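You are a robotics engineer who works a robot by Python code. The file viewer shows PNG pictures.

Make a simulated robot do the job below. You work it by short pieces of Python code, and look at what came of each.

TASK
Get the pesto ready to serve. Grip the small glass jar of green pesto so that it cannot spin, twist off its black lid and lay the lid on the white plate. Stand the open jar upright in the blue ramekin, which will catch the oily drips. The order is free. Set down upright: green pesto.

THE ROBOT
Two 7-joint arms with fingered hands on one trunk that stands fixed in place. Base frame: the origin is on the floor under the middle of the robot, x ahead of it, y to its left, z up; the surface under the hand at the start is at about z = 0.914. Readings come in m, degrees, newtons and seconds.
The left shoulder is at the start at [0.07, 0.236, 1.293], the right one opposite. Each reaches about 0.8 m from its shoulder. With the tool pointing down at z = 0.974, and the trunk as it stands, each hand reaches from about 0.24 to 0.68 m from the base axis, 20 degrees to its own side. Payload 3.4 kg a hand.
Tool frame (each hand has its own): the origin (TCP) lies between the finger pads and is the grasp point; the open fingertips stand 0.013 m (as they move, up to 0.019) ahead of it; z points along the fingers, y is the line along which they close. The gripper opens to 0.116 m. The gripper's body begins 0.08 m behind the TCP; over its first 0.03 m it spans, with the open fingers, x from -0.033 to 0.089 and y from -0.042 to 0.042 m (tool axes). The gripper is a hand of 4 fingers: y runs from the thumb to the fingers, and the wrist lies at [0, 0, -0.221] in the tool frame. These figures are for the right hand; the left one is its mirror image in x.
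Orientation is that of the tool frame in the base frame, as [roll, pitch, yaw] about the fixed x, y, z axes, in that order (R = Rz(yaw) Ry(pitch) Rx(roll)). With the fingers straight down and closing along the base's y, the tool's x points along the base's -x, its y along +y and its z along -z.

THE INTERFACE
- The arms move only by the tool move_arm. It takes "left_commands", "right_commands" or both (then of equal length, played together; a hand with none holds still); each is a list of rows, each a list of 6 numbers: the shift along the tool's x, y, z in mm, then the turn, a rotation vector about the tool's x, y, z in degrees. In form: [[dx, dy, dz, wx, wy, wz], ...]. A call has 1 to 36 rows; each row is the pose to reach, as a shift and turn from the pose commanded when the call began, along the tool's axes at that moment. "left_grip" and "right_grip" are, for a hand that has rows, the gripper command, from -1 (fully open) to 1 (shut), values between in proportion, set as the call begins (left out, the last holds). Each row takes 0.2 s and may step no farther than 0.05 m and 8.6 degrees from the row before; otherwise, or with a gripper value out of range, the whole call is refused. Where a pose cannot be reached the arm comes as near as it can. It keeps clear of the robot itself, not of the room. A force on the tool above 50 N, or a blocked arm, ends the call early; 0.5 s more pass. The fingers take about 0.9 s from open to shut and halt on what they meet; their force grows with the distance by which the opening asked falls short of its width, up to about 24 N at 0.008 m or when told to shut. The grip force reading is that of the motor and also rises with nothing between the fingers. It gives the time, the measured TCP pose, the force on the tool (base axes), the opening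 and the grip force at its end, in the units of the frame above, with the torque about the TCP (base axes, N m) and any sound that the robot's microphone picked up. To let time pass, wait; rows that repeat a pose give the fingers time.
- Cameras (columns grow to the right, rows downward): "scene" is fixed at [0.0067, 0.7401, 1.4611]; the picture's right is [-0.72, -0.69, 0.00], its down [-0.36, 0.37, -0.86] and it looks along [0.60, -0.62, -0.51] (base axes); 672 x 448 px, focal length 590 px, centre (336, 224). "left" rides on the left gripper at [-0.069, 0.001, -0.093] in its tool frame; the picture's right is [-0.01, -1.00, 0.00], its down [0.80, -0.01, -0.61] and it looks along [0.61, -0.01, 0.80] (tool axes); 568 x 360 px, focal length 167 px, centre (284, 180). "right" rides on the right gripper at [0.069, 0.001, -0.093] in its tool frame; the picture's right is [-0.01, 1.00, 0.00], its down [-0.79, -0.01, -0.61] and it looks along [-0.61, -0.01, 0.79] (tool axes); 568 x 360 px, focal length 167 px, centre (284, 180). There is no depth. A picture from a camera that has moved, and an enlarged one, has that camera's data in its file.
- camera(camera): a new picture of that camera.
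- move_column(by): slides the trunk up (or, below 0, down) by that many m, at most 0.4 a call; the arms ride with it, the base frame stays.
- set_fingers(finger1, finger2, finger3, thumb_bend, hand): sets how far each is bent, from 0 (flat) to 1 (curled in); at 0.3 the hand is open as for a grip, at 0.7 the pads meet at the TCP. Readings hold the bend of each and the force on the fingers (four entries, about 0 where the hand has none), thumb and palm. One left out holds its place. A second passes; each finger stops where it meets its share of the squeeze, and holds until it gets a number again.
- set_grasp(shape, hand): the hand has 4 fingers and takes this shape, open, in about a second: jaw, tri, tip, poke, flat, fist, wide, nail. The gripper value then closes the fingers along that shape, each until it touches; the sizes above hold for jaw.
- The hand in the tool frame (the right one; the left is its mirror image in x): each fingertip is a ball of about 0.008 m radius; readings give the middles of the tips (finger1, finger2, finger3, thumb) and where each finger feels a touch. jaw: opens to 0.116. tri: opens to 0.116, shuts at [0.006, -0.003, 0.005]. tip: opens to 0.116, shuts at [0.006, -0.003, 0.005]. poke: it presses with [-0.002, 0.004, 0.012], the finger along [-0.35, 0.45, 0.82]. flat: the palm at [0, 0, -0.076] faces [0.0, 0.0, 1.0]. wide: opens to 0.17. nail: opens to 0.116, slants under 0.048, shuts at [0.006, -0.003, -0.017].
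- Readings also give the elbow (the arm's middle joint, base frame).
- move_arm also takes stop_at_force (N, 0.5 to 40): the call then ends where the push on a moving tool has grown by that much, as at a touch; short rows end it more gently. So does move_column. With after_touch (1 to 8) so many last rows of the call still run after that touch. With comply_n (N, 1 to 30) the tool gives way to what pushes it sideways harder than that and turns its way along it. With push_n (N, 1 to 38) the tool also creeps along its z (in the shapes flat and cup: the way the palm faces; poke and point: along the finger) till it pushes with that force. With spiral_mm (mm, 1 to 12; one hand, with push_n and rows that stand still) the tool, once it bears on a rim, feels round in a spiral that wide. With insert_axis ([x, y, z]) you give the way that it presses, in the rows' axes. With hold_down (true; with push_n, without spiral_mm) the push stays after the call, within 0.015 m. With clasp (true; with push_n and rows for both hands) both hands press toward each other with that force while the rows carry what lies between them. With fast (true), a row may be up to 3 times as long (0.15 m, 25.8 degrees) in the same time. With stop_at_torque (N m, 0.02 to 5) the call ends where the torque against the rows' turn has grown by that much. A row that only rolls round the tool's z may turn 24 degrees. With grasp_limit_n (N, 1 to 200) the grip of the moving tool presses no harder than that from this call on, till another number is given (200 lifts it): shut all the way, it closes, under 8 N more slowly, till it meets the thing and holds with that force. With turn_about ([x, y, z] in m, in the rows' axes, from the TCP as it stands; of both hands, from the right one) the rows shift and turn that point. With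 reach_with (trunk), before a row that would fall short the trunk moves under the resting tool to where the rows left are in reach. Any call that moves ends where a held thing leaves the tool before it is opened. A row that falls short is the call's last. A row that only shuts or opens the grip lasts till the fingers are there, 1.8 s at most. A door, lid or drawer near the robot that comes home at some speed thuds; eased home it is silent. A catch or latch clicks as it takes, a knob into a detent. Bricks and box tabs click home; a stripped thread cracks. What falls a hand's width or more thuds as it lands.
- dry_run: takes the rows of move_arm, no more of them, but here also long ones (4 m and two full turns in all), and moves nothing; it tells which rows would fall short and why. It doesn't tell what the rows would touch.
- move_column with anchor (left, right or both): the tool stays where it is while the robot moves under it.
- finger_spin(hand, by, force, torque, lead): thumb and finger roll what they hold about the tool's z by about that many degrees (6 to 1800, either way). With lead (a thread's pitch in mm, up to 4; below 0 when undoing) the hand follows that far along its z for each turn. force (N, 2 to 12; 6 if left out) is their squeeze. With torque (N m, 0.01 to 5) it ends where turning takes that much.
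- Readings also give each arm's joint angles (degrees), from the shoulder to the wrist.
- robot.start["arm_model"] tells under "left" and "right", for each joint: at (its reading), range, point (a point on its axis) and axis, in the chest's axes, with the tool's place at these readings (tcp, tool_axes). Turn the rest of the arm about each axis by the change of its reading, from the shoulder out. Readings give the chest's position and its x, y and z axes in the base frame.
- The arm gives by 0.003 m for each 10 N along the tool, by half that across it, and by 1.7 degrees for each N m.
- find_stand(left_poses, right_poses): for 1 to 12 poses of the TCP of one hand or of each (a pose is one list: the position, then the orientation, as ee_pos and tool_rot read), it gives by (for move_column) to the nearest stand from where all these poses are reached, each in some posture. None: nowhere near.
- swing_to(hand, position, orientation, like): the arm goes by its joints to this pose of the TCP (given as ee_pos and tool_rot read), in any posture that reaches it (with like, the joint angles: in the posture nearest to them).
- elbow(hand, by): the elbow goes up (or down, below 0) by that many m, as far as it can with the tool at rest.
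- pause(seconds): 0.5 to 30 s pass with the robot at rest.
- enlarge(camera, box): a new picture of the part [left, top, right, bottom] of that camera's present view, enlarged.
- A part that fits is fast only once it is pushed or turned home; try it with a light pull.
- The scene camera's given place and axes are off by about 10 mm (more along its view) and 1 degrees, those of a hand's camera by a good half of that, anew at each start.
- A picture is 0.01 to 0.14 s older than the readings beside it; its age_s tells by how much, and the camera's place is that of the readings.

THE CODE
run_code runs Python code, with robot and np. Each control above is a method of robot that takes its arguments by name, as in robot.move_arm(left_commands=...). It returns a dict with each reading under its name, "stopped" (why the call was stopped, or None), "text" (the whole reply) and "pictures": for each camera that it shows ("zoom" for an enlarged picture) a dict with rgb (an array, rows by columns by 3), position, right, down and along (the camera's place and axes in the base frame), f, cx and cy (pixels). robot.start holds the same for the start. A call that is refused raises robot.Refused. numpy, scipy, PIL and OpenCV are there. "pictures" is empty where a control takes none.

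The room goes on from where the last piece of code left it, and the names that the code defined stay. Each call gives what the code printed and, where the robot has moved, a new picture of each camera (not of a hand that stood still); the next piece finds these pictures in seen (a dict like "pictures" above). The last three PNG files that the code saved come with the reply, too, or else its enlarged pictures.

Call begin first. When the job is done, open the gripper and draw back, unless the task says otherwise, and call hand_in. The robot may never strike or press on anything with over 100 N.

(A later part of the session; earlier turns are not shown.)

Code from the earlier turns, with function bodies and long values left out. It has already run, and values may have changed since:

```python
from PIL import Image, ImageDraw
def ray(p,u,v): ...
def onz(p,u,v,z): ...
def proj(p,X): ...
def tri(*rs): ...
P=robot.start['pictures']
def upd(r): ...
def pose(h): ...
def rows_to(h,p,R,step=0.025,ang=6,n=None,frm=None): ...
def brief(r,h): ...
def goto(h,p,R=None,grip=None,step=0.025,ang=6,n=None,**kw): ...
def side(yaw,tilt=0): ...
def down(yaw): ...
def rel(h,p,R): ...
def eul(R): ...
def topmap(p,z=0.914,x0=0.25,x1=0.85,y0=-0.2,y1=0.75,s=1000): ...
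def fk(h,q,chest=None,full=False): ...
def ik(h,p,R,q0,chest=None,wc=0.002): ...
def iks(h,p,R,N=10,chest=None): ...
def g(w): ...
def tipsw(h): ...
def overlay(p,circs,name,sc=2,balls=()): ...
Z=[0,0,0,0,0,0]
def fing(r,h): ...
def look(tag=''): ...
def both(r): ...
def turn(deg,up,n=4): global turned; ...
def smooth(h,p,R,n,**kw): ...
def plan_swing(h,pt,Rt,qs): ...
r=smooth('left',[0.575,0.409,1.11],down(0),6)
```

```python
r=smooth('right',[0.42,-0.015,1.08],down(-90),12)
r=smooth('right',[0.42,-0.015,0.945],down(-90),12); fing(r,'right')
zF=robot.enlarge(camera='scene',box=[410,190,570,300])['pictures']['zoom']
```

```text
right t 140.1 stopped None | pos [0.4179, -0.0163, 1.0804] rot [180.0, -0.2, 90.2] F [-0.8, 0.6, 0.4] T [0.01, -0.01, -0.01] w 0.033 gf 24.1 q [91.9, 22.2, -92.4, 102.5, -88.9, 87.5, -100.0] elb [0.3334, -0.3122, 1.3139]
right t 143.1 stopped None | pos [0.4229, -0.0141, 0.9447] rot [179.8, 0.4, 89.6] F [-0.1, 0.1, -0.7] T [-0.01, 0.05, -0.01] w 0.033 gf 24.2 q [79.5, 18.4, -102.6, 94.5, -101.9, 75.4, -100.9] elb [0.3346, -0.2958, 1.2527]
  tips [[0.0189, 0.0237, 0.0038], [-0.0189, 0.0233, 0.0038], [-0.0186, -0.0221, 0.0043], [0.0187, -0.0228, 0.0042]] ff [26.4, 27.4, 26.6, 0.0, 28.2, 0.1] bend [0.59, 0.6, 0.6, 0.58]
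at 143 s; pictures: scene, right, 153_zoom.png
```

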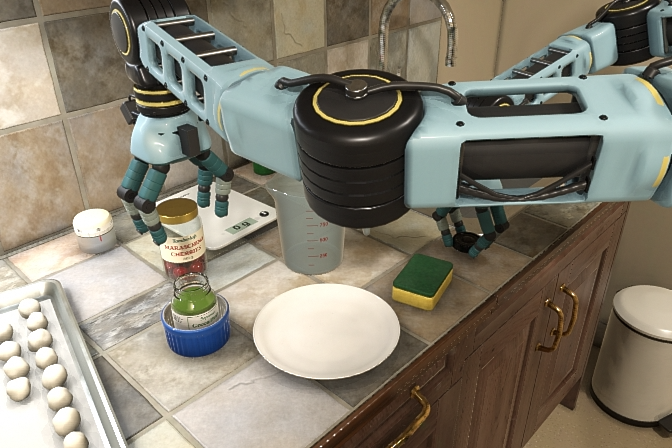

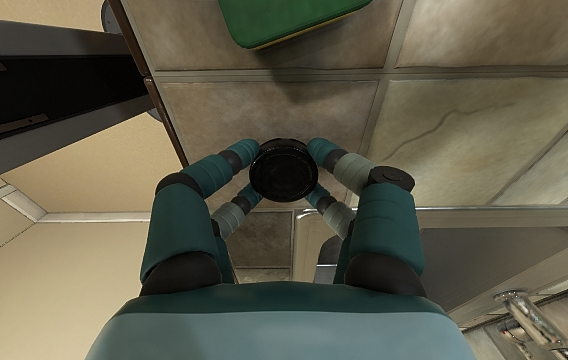

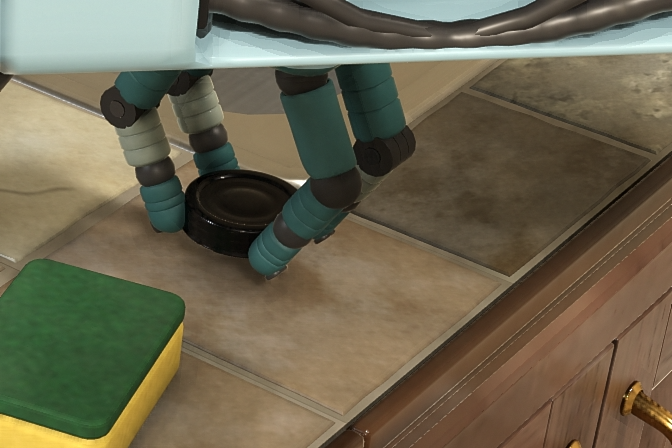

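```python
r=upd(robot.move_arm(right_commands=[[0,0,1.0*(k+1),0,0,0] for k in range(24)],stop_at_force=2.5)); brief(r,'right')
ptouch=np.array(r['right_ee_pos'])
if r['stopped'] and ptouch[2]<0.932:
    r=upd(robot.move_arm(right_commands=[Z]*3,right_grip=1,grasp_limit_n=3)); brief(r,'right')
    r=upd(robot.move_arm(right_commands=[[0,0,-0.3,0,0,0]]*5,right_grip=g(0.06))); brief(r,'right')
    r=goto('right',[ptouch[0],ptouch[1],0.97],down(-90),step=0.007)
    zR=robot.enlarge(camera='right',box=[214,80,354,200])['pictures']['zoom']
zF=robot.enlarge(camera='scene',box=[410,190,570,300])['pictures']['zoom']
```

```text
right t 147.6 stopped stopped in row 20 (right hand): the force on the tool changed by as much as was asked; the commanded pose now lies on the row's line, as far along as the tool got | pos [0.4226, -0.0143, 0.9269] rot [179.9, 0.4, 89.6] F [0.3, 0.0, 0.3] T [-0.03, 0.01, 0.04] w 0.033 gf 24.4 q [77.9, 17.7, -103.7, 92.7, -103.3, 73.7, -101.4] elb [0.333, -0.2926, 1.2443]
right t 148.8 stopped None | pos [0.4222, -0.0145, 0.9268] rot [179.9, 0.4, 89.6] F [-0.8, 0.1, 1.5] T [0.03, 0.01, 0.03] w 0.0343 gf 3.3 q [77.9, 17.8, -103.7, 92.8, -103.3, 73.7, -101.4] elb [0.333, -0.2926, 1.2443]
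right t 150.8 stopped None | pos [0.4215, -0.0164, 0.9285] rot [179.8, 0.4, 89.6] F [0.3, -0.1, 0.2] T [-0.02, -0.01, 0.01] w 0.0599 gf 0.0 q [77.9, 17.7, -103.6, 92.8, -103.3, 73.8, -101.3] elb [0.333, -0.2926, 1.2443]
right t 152.4 stopped None | pos [0.4215, -0.0143, 0.9675] rot [-180.0, -0.1, 90.1] F [0.4, -0.1, -0.2] T [-0.02, -0.05, 0.03] w 0.0599 gf 0.1 q [81.6, 19.4, -100.7, 96.4, -99.7, 77.5, -101.4] elb [0.3367, -0.2998, 1.2625]
at 152 s; pictures: scene, right, 159_zoom.png, 160_zoom.png
```

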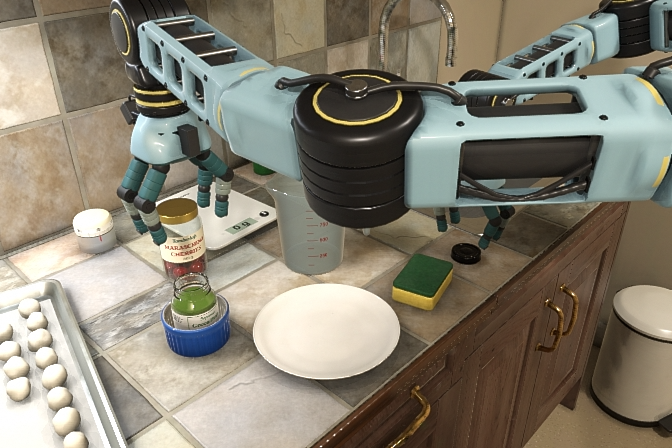

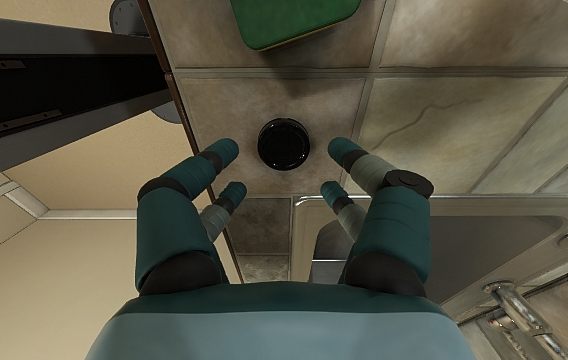

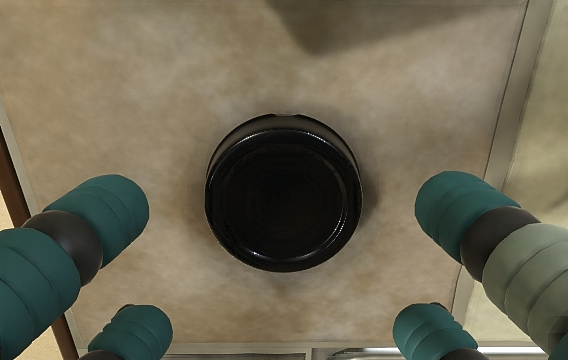

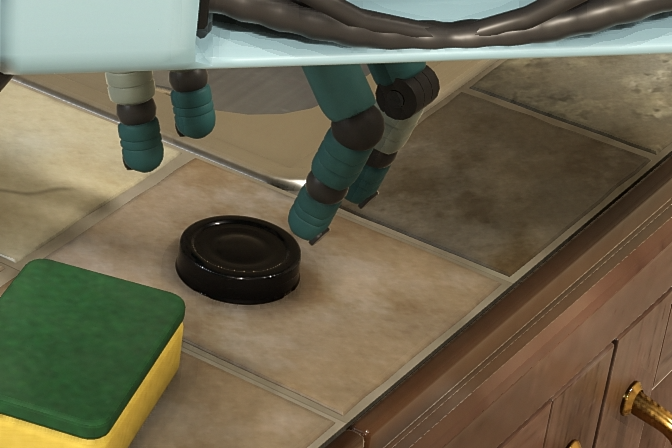

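```python
r=smooth('right',[0.41,-0.03,1.13],down(-90),10)
r=smooth('right',[0.38,-0.36,1.16],down(-90),16,right_grip=-1)
print(robot.dry_run(left_commands=[rel('left',[0.43,0.33,1.11],down(-30)),rel('left',[0.423,-0.015,1.05],down(-90)),rel('left',[0.423,-0.015,0.928],down(-90))])['text'][:200])
r=smooth('left',[0.43,0.33,1.11],down(-30),12)
r=smooth('left',[0.423,-0.015,1.05],down(-90),20)
r=smooth('left',[0.423,-0.015,0.965],down(-90),8)
zE=robot.enlarge(camera='left',box=[194,70,374,220])['pictures']['zoom']
L=np.array([0.423,-0.015])
overlay(zE,[((*L,0.928),0.024),((*L,0.914),0.024)],'o1.png',balls=tipsw('left'))
```

```text
right t 154.8 stopped None | pos [0.4112, -0.0291, 1.132] rot [-180.0, -0.1, 90.1] F [-0.4, -0.6, 0.2] T [0.02, -0.02, 0.03] w 0.0599 gf 0.1 q [95.7, 24.8, -87.4, 104.9, -83.7, 93.4, -99.8] elb [0.3261, -0.3223, 1.333]
right t 159.2 stopped None | pos [0.3812, -0.3621, 1.1583] rot [-179.9, -0.1, 90.1] F [0.4, -0.8, 1.4] T [0.0, 0.02, -0.02] w 0.1156 gf 0.0 q [93.4, 85.9, -79.9, 120.0, -82.9, 101.5, -145.4] elb [0.1161, -0.5081, 1.317]
every row is in reach
left fingertips at the last pose, as now bent (base frame): [[0.467, -0.032, 0.923], [0.467, 0.006, 0.923], [0.381, 0.006, 0.923], [0.381, -0.032, 0.923]]
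left t 162.7 stopped None | pos [0.432, 0.3325, 1.11] rot [179.8, 0.0, 150.0] F [0.9, 0.2, 0.0] T [0.05, -0.04, 0.02] w 0.0707 gf 0.0 q [73.0, 73.5, -66.8, 111.8, -92.0, 98.1, -82.9] elb [0.1733, 0.4928, 1.2906]
left t 168.1 stopped None | pos [0.4218, -0.015, 1.0509] rot [-180.0, 0.1, 90.0] F [0.0, 0.0, -0.7] T [0.04, 0.01, -0.02] w 0.0707 gf 0.0 q [74.9, 14.7, -80.4, 95.7, -104.1, 96.8, -101.1] elb [0.3339, 0.2778, 1.2454]
left t 170.0 stopped None | pos [0.4225, -0.0162, 0.9641] rot [-179.9, 0.0, 90.0] F [0.0, -0.9, -0.4] T [-0.02, 0.04, 0.04] w 0.0707 gf 0.0 q [68.3, 14.1, -87.2, 90.7, -111.1, 87.6, -103.5] elb [0.3225, 0.2762, 1.2113]
at 170 s; pictures: scene, right, left, o1.png
```

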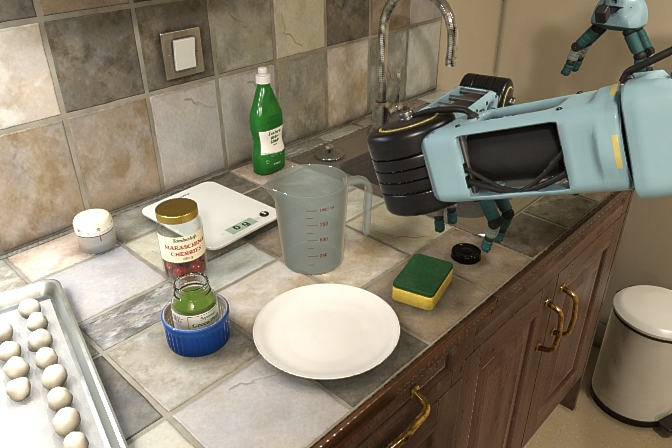

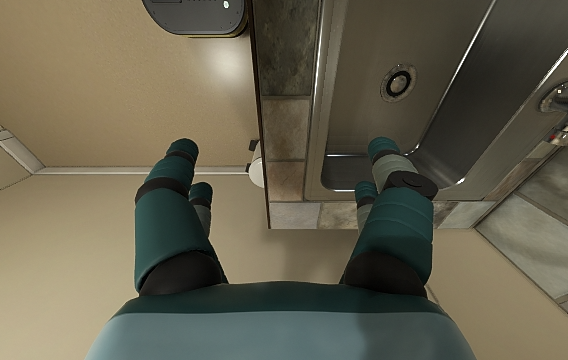

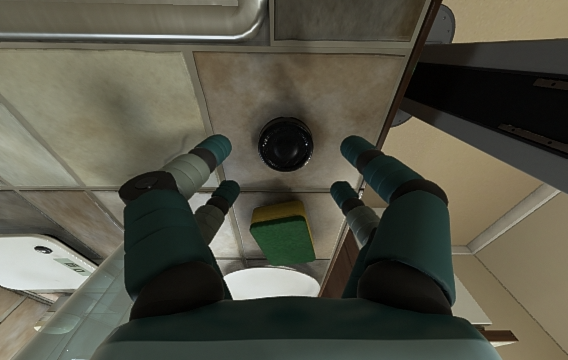

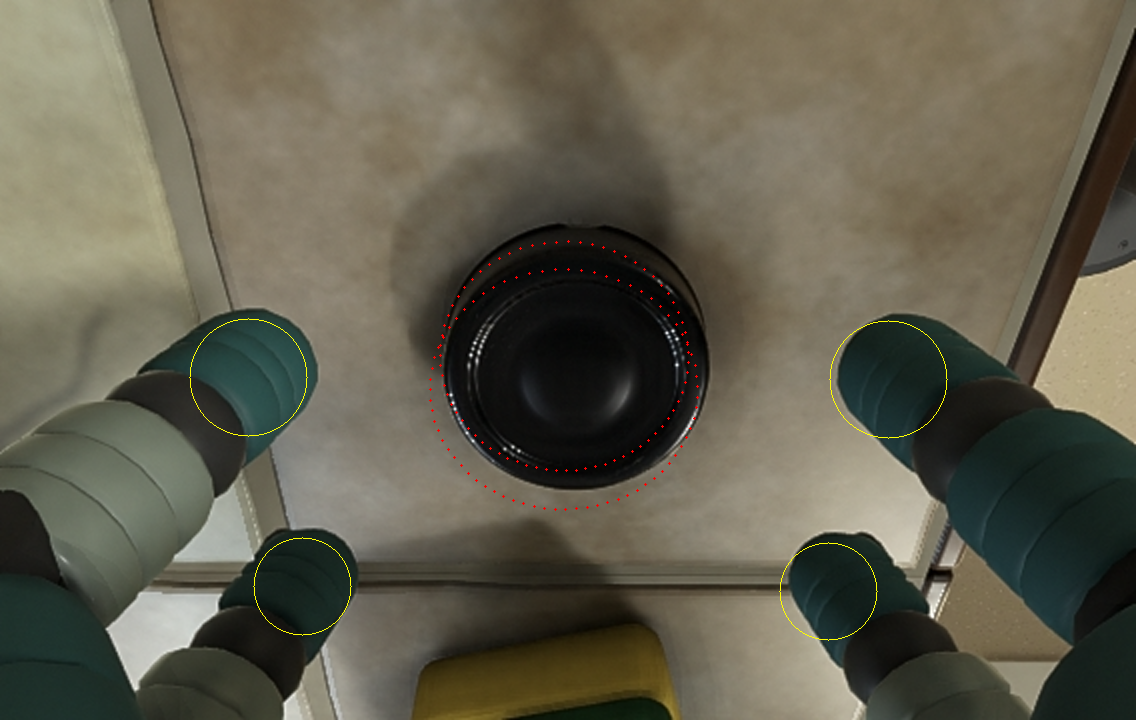

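```python
r=goto('left',[0.4225,-0.015,0.936],down(-90),step=0.005,stop_at_force=3)
r=upd(robot.move_arm(left_commands=[[0,0,1.0*(k+1),0,0,0] for k in range(12)],stop_at_force=2.5)); brief(r,'left')
r=upd(robot.move_arm(left_commands=[[0,0,-1.2,0,0,0]]*2)); brief(r,'left')
r=upd(robot.move_arm(left_commands=[Z]*3,left_grip=1,grasp_limit_n=4)); brief(r,'left'); fing(r,'left')
r=upd(robot.move_arm(left_commands=[Z]*4,left_grip=1,grasp_limit_n=10)); brief(r,'left'); fing(r,'left'); print(r.get('left_touch'))
if sorted(r['left_finger forces'])[-4]>4:
    p,_=pose('left')
    r=goto('left',[p[0],p[1],0.96],down(-90),step=0.005); fing(r,'left')
zE=robot.enlarge(camera='left',box=[194,90,374,240])['pictures']['zoom']
zF=robot.enlarge(camera='scene',box=[410,190,570,300])['pictures']['zoom']
```

```text
left t 171.8 stopped None | pos [0.4226, -0.0144, 0.9372] rot [-180.0, 0.1, 90.0] F [0.5, 0.1, -1.0] T [0.0, -0.03, -0.02] w 0.0707 gf 0.1 q [66.2, 13.5, -89.2, 88.3, -113.1, 84.4, -104.3] elb [0.3201, 0.2689, 1.1981]
left t 174.9 stopped stopped in row 12 (left hand): the force on the tool changed by as much as was asked; the commanded pose now lies on the row's line, as far along as the tool got | pos [0.4228, -0.0159, 0.9274] rot [-180.0, 0.1, 90.0] F [-0.1, 1.0, 0.7] T [0.01, 0.02, -0.01] w 0.0703 gf 0.0 q [65.5, 13.1, -89.9, 87.0, -113.7, 83.3, -104.8] elb [0.3179, 0.2686, 1.1959]
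left t 175.4 stopped None | pos [0.4223, -0.0156, 0.9279] rot [-180.0, 0.1, 90.0] F [-0.4, -0.7, -0.2] T [0.01, 0.01, -0.01] w 0.0703 gf 0.0 q [65.5, 13.3, -89.9, 87.2, -113.7, 83.3, -104.7] elb [0.3173, 0.2714, 1.1969]
left t 177.4 stopped None | pos [0.4224, -0.0152, 0.9282] rot [-180.0, 0.1, 90.0] F [-0.2, 0.4, 0.6] T [0.02, -0.04, 0.01] w 0.034 gf 3.7 q [65.5, 13.3, -89.9, 87.2, -113.7, 83.3, -104.8] elb [0.3173, 0.2714, 1.1969]
  tips [[-0.0186, 0.025, 0.0039], [0.0188, 0.0267, 0.0053], [0.0181, -0.0251, 0.0046], [-0.0193, -0.0231, 0.0038]] ff [3.2, 4.1, 3.2, 0.0, 3.6, 0.0] bend [0.58, 0.58, 0.59, 0.58]
left t 178.2 stopped None | pos [0.4222, -0.0153, 0.9281] rot [-180.0, 0.1, 90.0] F [0.2, 0.2, -0.6] T [0.0, 0.03, 0.0] w 0.0333 gf 10.6 q [65.5, 13.3, -89.9, 87.2, -113.7, 83.3, -104.7] elb [0.3173, 0.2714, 1.1969]
  tips [[-0.0185, 0.024, 0.0037], [0.0193, 0.0248, 0.0041], [0.0185, -0.0237, 0.0034], [-0.0201, -0.022, 0.0043]] ff [8.2, 9.4, 7.5, 0.0, 9.1, 0.0] bend [0.59, 0.59, 0.59, 0.59]
[[-0.015, 0.0194, 0.0036], [0.0147, 0.0202, 0.004], [0.015, -0.0199, 0.0038], [-0.0163, -0.0181, 0.0026]]
left t 180.1 stopped None | pos [0.4232, -0.0145, 0.9613] rot [-180.0, 0.1, 90.0] F [-0.2, 0.3, -0.1] T [0.0, -0.01, -0.04] w 0.0333 gf 10.0 q [68.4, 14.2, -87.9, 90.6, -111.1, 86.8, -103.4] elb [0.3224, 0.2763, 1.2119]
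  tips [[-0.0185, 0.024, 0.0037], [0.0193, 0.0248, 0.0041], [0.0185, -0.0237, 0.0034], [-0.0201, -0.022, 0.0043]] ff [8.4, 9.5, 7.8, 0.0, 9.1, 0.0] bend [0.59, 0.59, 0.59, 0.59]
at 180 s; pictures: scene, left, 176_zoom.png, 177_zoom.png
```

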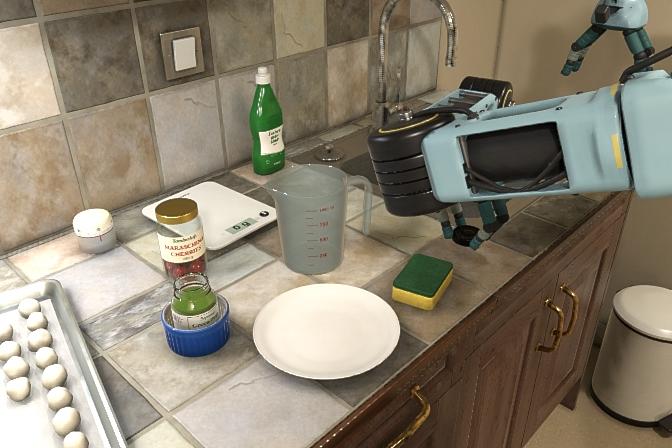

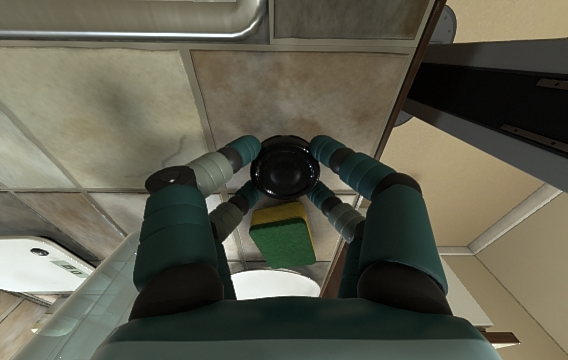

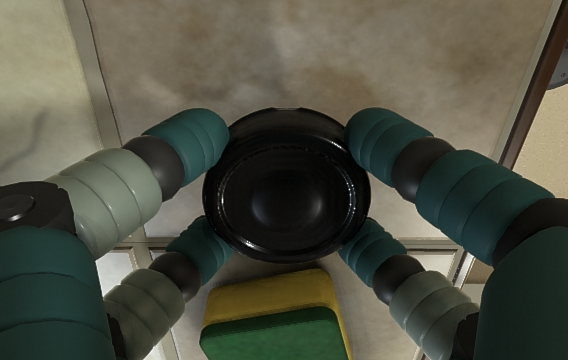

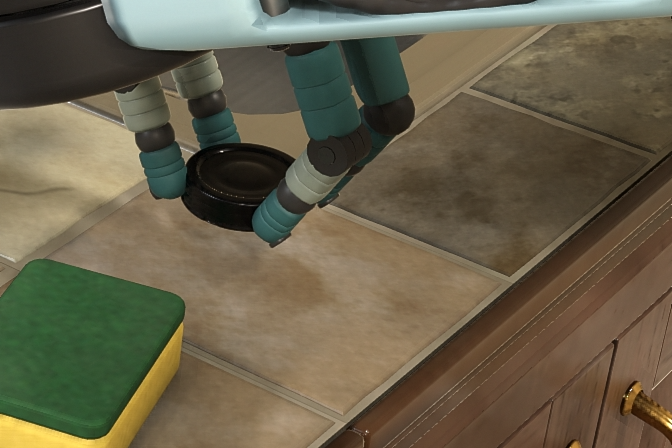

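```python
r=smooth('left',[0.423,-0.015,1.02],down(-90),6)
r=smooth('left',[0.445,0.296,1.02],down(-90),20)
zE=robot.enlarge(camera='left',box=[164,40,404,240])['pictures']['zoom']
overlay(zE,[((0.445,0.296,0.93),0.097),((0.445,0.296,0.92),0.024)],'o1.png')
r=smooth('left',[0.445,0.296,0.955],down(-90),8); fing(r,'left')
```

```text
left t 181.8 stopped None | pos [0.4219, -0.0151, 1.0187] rot [-180.0, 0.1, 90.0] F [0.7, 0.2, -0.8] T [-0.02, 0.04, 0.0] w 0.0332 gf 9.4 q [73.3, 14.8, -83.8, 94.5, -106.0, 92.7, -101.6] elb [0.332, 0.277, 1.233]
left t 187.2 stopped None | pos [0.4462, 0.2959, 1.0214] rot [-180.0, -0.6, 89.9] F [0.4, 0.0, 0.3] T [-0.03, -0.02, 0.01] w 0.0331 gf 10.2 q [70.5, 66.3, -78.8, 108.7, -99.9, 86.2, -138.1] elb [0.2014, 0.4761, 1.2678]
left t 189.4 stopped None | pos [0.4444, 0.295, 0.9564] rot [-179.9, 0.4, 90.0] F [0.4, -0.2, 0.0] T [0.0, -0.02, 0.01] w 0.033 gf 10.1 q [63.9, 64.1, -82.0, 104.4, -104.7, 77.6, -139.0] elb [0.2012, 0.4719, 1.2478]
  tips [[-0.0185, 0.0234, 0.0039], [0.019, 0.0243, 0.0043], [0.0185, -0.0237, 0.0034], [-0.019, -0.0232, 0.0033]] ff [9.2, 10.5, 9.8, 0.0, 10.2, 0.0] bend [0.6, 0.59, 0.59, 0.59]
at 189 s; pictures: scene, left, o1.png
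```

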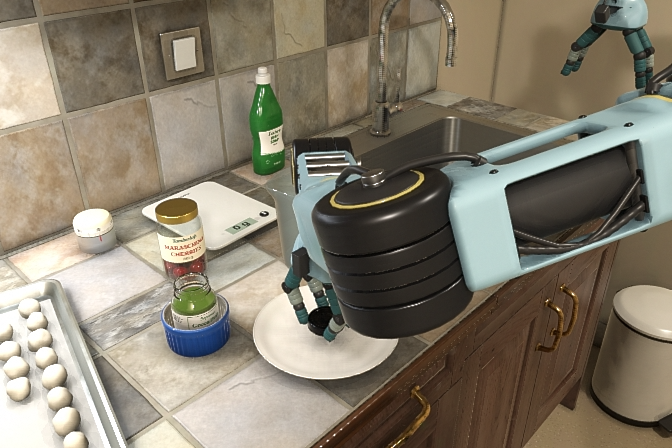

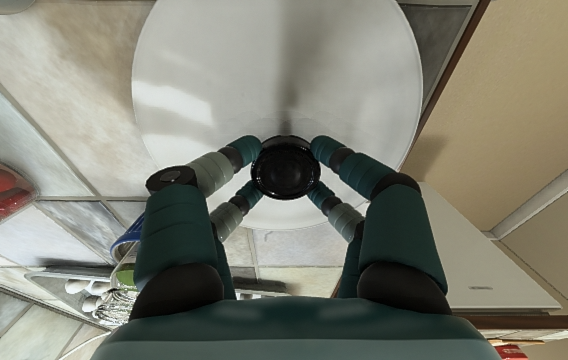

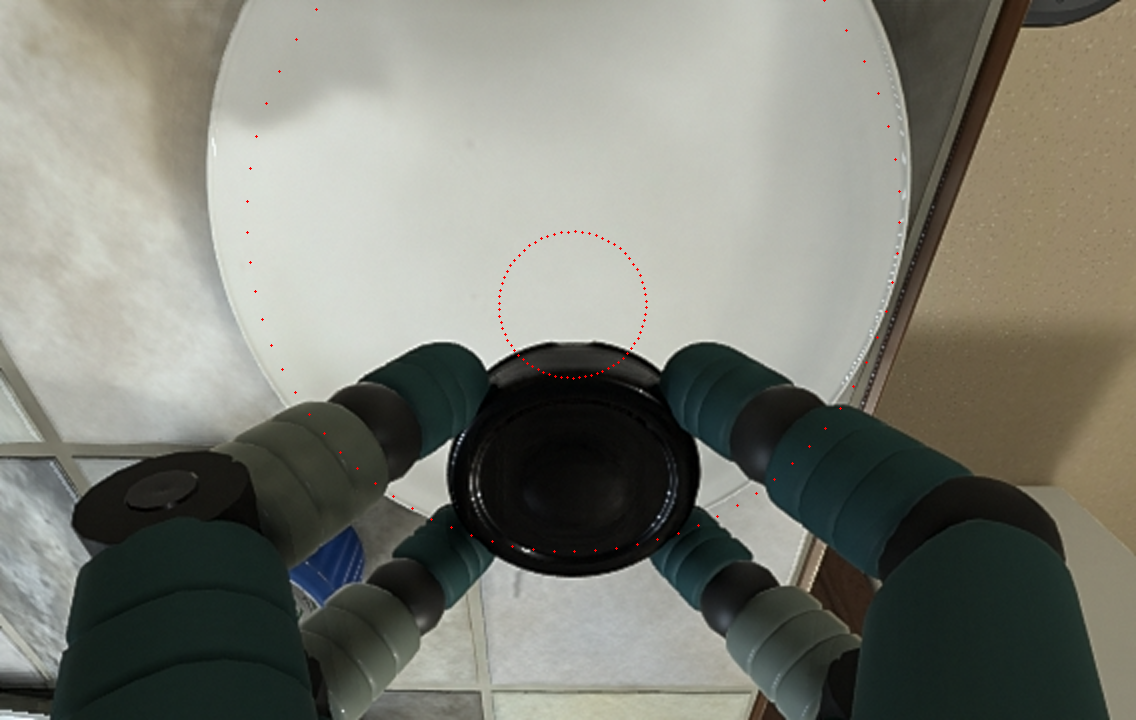

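```python
r=goto('left',[0.450,0.291,0.949],down(-90),step=0.003,stop_at_force=2.5)
if not r['stopped']:
    r=upd(robot.move_arm(left_commands=[[0,0,1.0*(k+1),0,0,0] for k in range(24)],stop_at_force=2.5)); brief(r,'left')
ptouch=np.array(r['left_ee_pos'])
if r['stopped']:
    r=upd(robot.move_arm(left_commands=[Z]*3,left_grip=1,grasp_limit_n=3)); brief(r,'left')
    r=upd(robot.move_arm(left_commands=[[0,0,-0.6,0,0,0]]*5,left_grip=g(0.056))); brief(r,'left')
    r=goto('left',[ptouch[0],ptouch[1],0.98],down(-90),step=0.007)
```

```text
left t 190.8 stopped None | pos [0.4501, 0.2907, 0.9473] rot [179.8, -0.1, 90.0] F [-0.4, 0.7, 0.1] T [-0.01, -0.03, -0.02] w 0.033 gf 10.4 q [63.6, 62.3, -82.4, 102.8, -105.8, 77.1, -138.6] elb [0.2093, 0.465, 1.2442]
left t 194.8 stopped stopped in row 17 (left hand): the force on the tool changed by as much as was asked; the commanded pose now lies on the row's line, as far along as the tool got | pos [0.4503, 0.2916, 0.9336] rot [179.9, 0.0, 90.0] F [-0.5, -0.2, 1.9] T [-0.01, 0.05, -0.01] w 0.0331 gf 9.7 q [62.2, 61.6, -83.0, 101.3, -106.7, 75.3, -138.9] elb [0.2085, 0.4631, 1.2396]
left t 196.0 stopped None | pos [0.4502, 0.2914, 0.9339] rot [179.8, 0.0, 90.0] F [0.7, 0.9, 1.6] T [0.04, -0.02, 0.0] w 0.0342 gf 2.5 q [62.2, 61.6, -83.0, 101.4, -106.8, 75.3, -138.8] elb [0.2085, 0.4631, 1.2396]
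left t 197.9 stopped None | pos [0.4509, 0.2915, 0.9349] rot [179.8, 0.0, 90.0] F [0.6, 0.3, 0.1] T [-0.02, 0.03, 0.01] w 0.0562 gf 0.0 q [62.3, 61.5, -83.0, 101.3, -106.8, 75.4, -138.9] elb [0.2085, 0.4631, 1.2396]
left t 199.7 stopped None | pos [0.4505, 0.2925, 0.9793] rot [179.8, 0.0, 90.0] F [-0.6, -0.2, 0.8] T [-0.02, 0.02, 0.0] w 0.0562 gf 0.0 q [65.8, 64.0, -80.2, 105.5, -103.6, 81.0, -138.4] elb [0.2039, 0.4715, 1.2535]
at 200 s; pictures: scene, left
```

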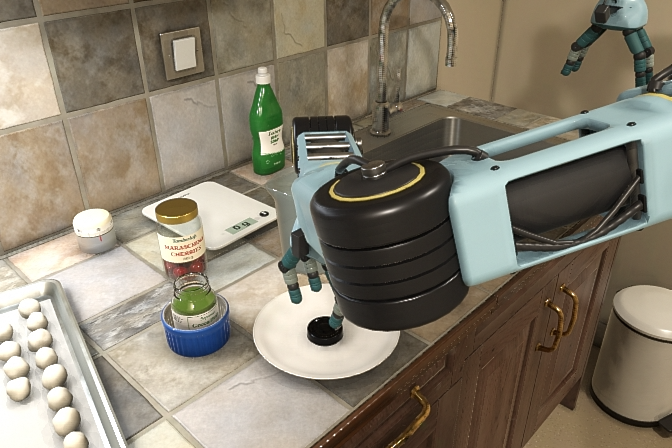

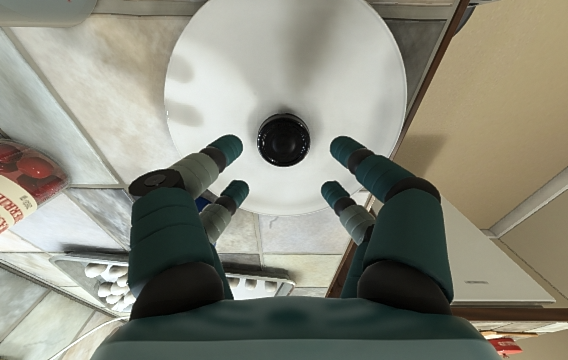

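```python
r=smooth('left',[0.44,0.292,1.14],down(-90),10)
r=smooth('left',[0.42,0.10,1.19],down(-90),12,left_grip=-1)
r=upd(robot.pause(seconds=2))
sc=robot.camera(camera='scene')['pictures']['scene']
zF=robot.enlarge(camera='scene',box=[140,250,420,437])['pictures']['zoom']
a=P['scene']['rgb'];b=sc['rgb']
Image.fromarray(np.vstack([a,b,(a//2+b//2)])).save('cmp.png')
Image.fromarray(zF['rgb']).save('final.png')
```

```text
left t 202.1 stopped None | pos [0.4402, 0.2921, 1.1403] rot [-179.7, -0.1, 90.0] F [0.5, 0.2, 0.3] T [0.03, -0.01, -0.01] w 0.0562 gf 0.2 q [79.9, 66.2, -68.6, 110.6, -89.4, 102.9, -136.3] elb [0.2031, 0.4782, 1.2961]
left t 205.2 stopped None | pos [0.4205, 0.0985, 1.1912] rot [-179.9, 0.0, 90.0] F [-1.6, 0.1, 0.7] T [-0.02, 0.02, -0.01] w 0.1155 gf 0.0 q [94.4, 35.9, -76.7, 108.0, -81.5, 103.8, -106.5] elb [0.3064, 0.3728, 1.336]
at 207 s; pictures: scene, left, cmp.png, final.png
```

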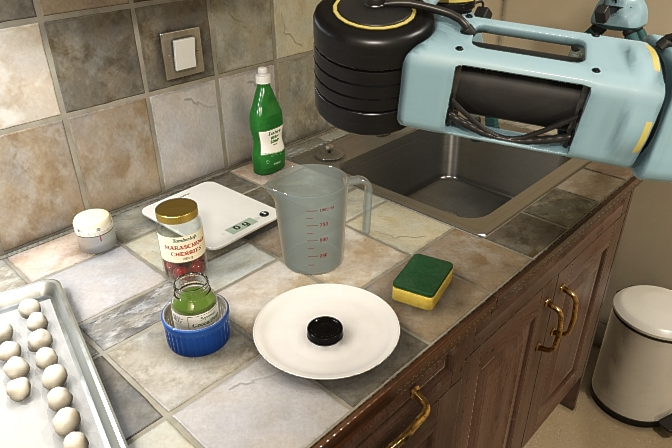

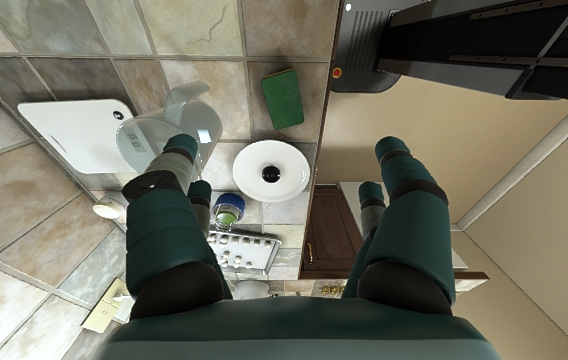

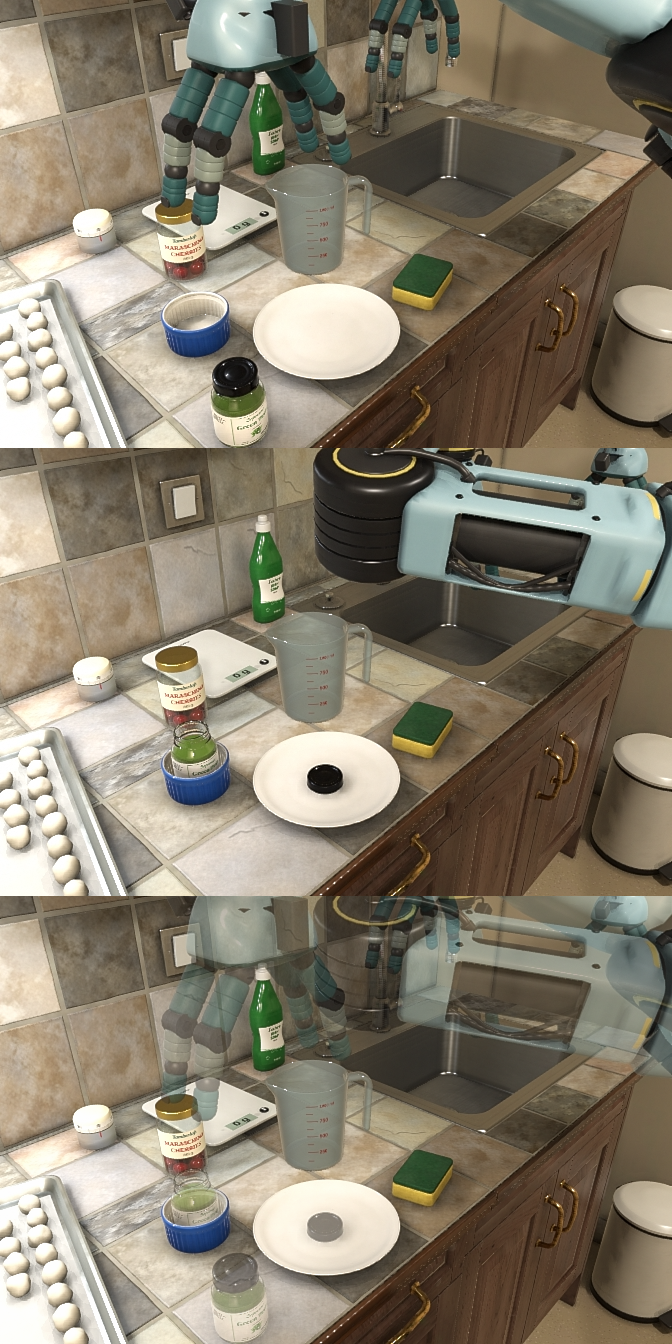

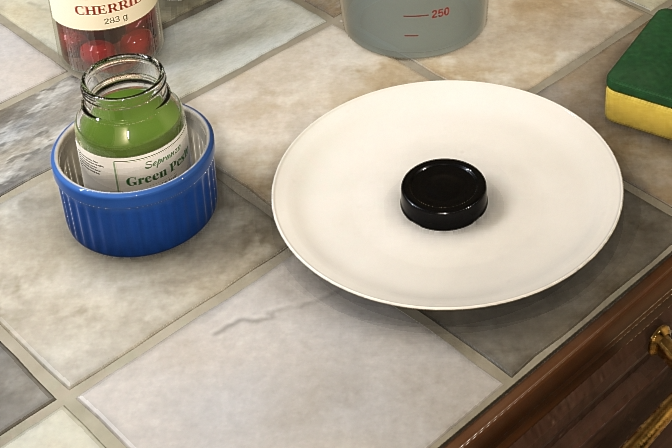

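Request:
hand_in()

```text
Handed in.
```

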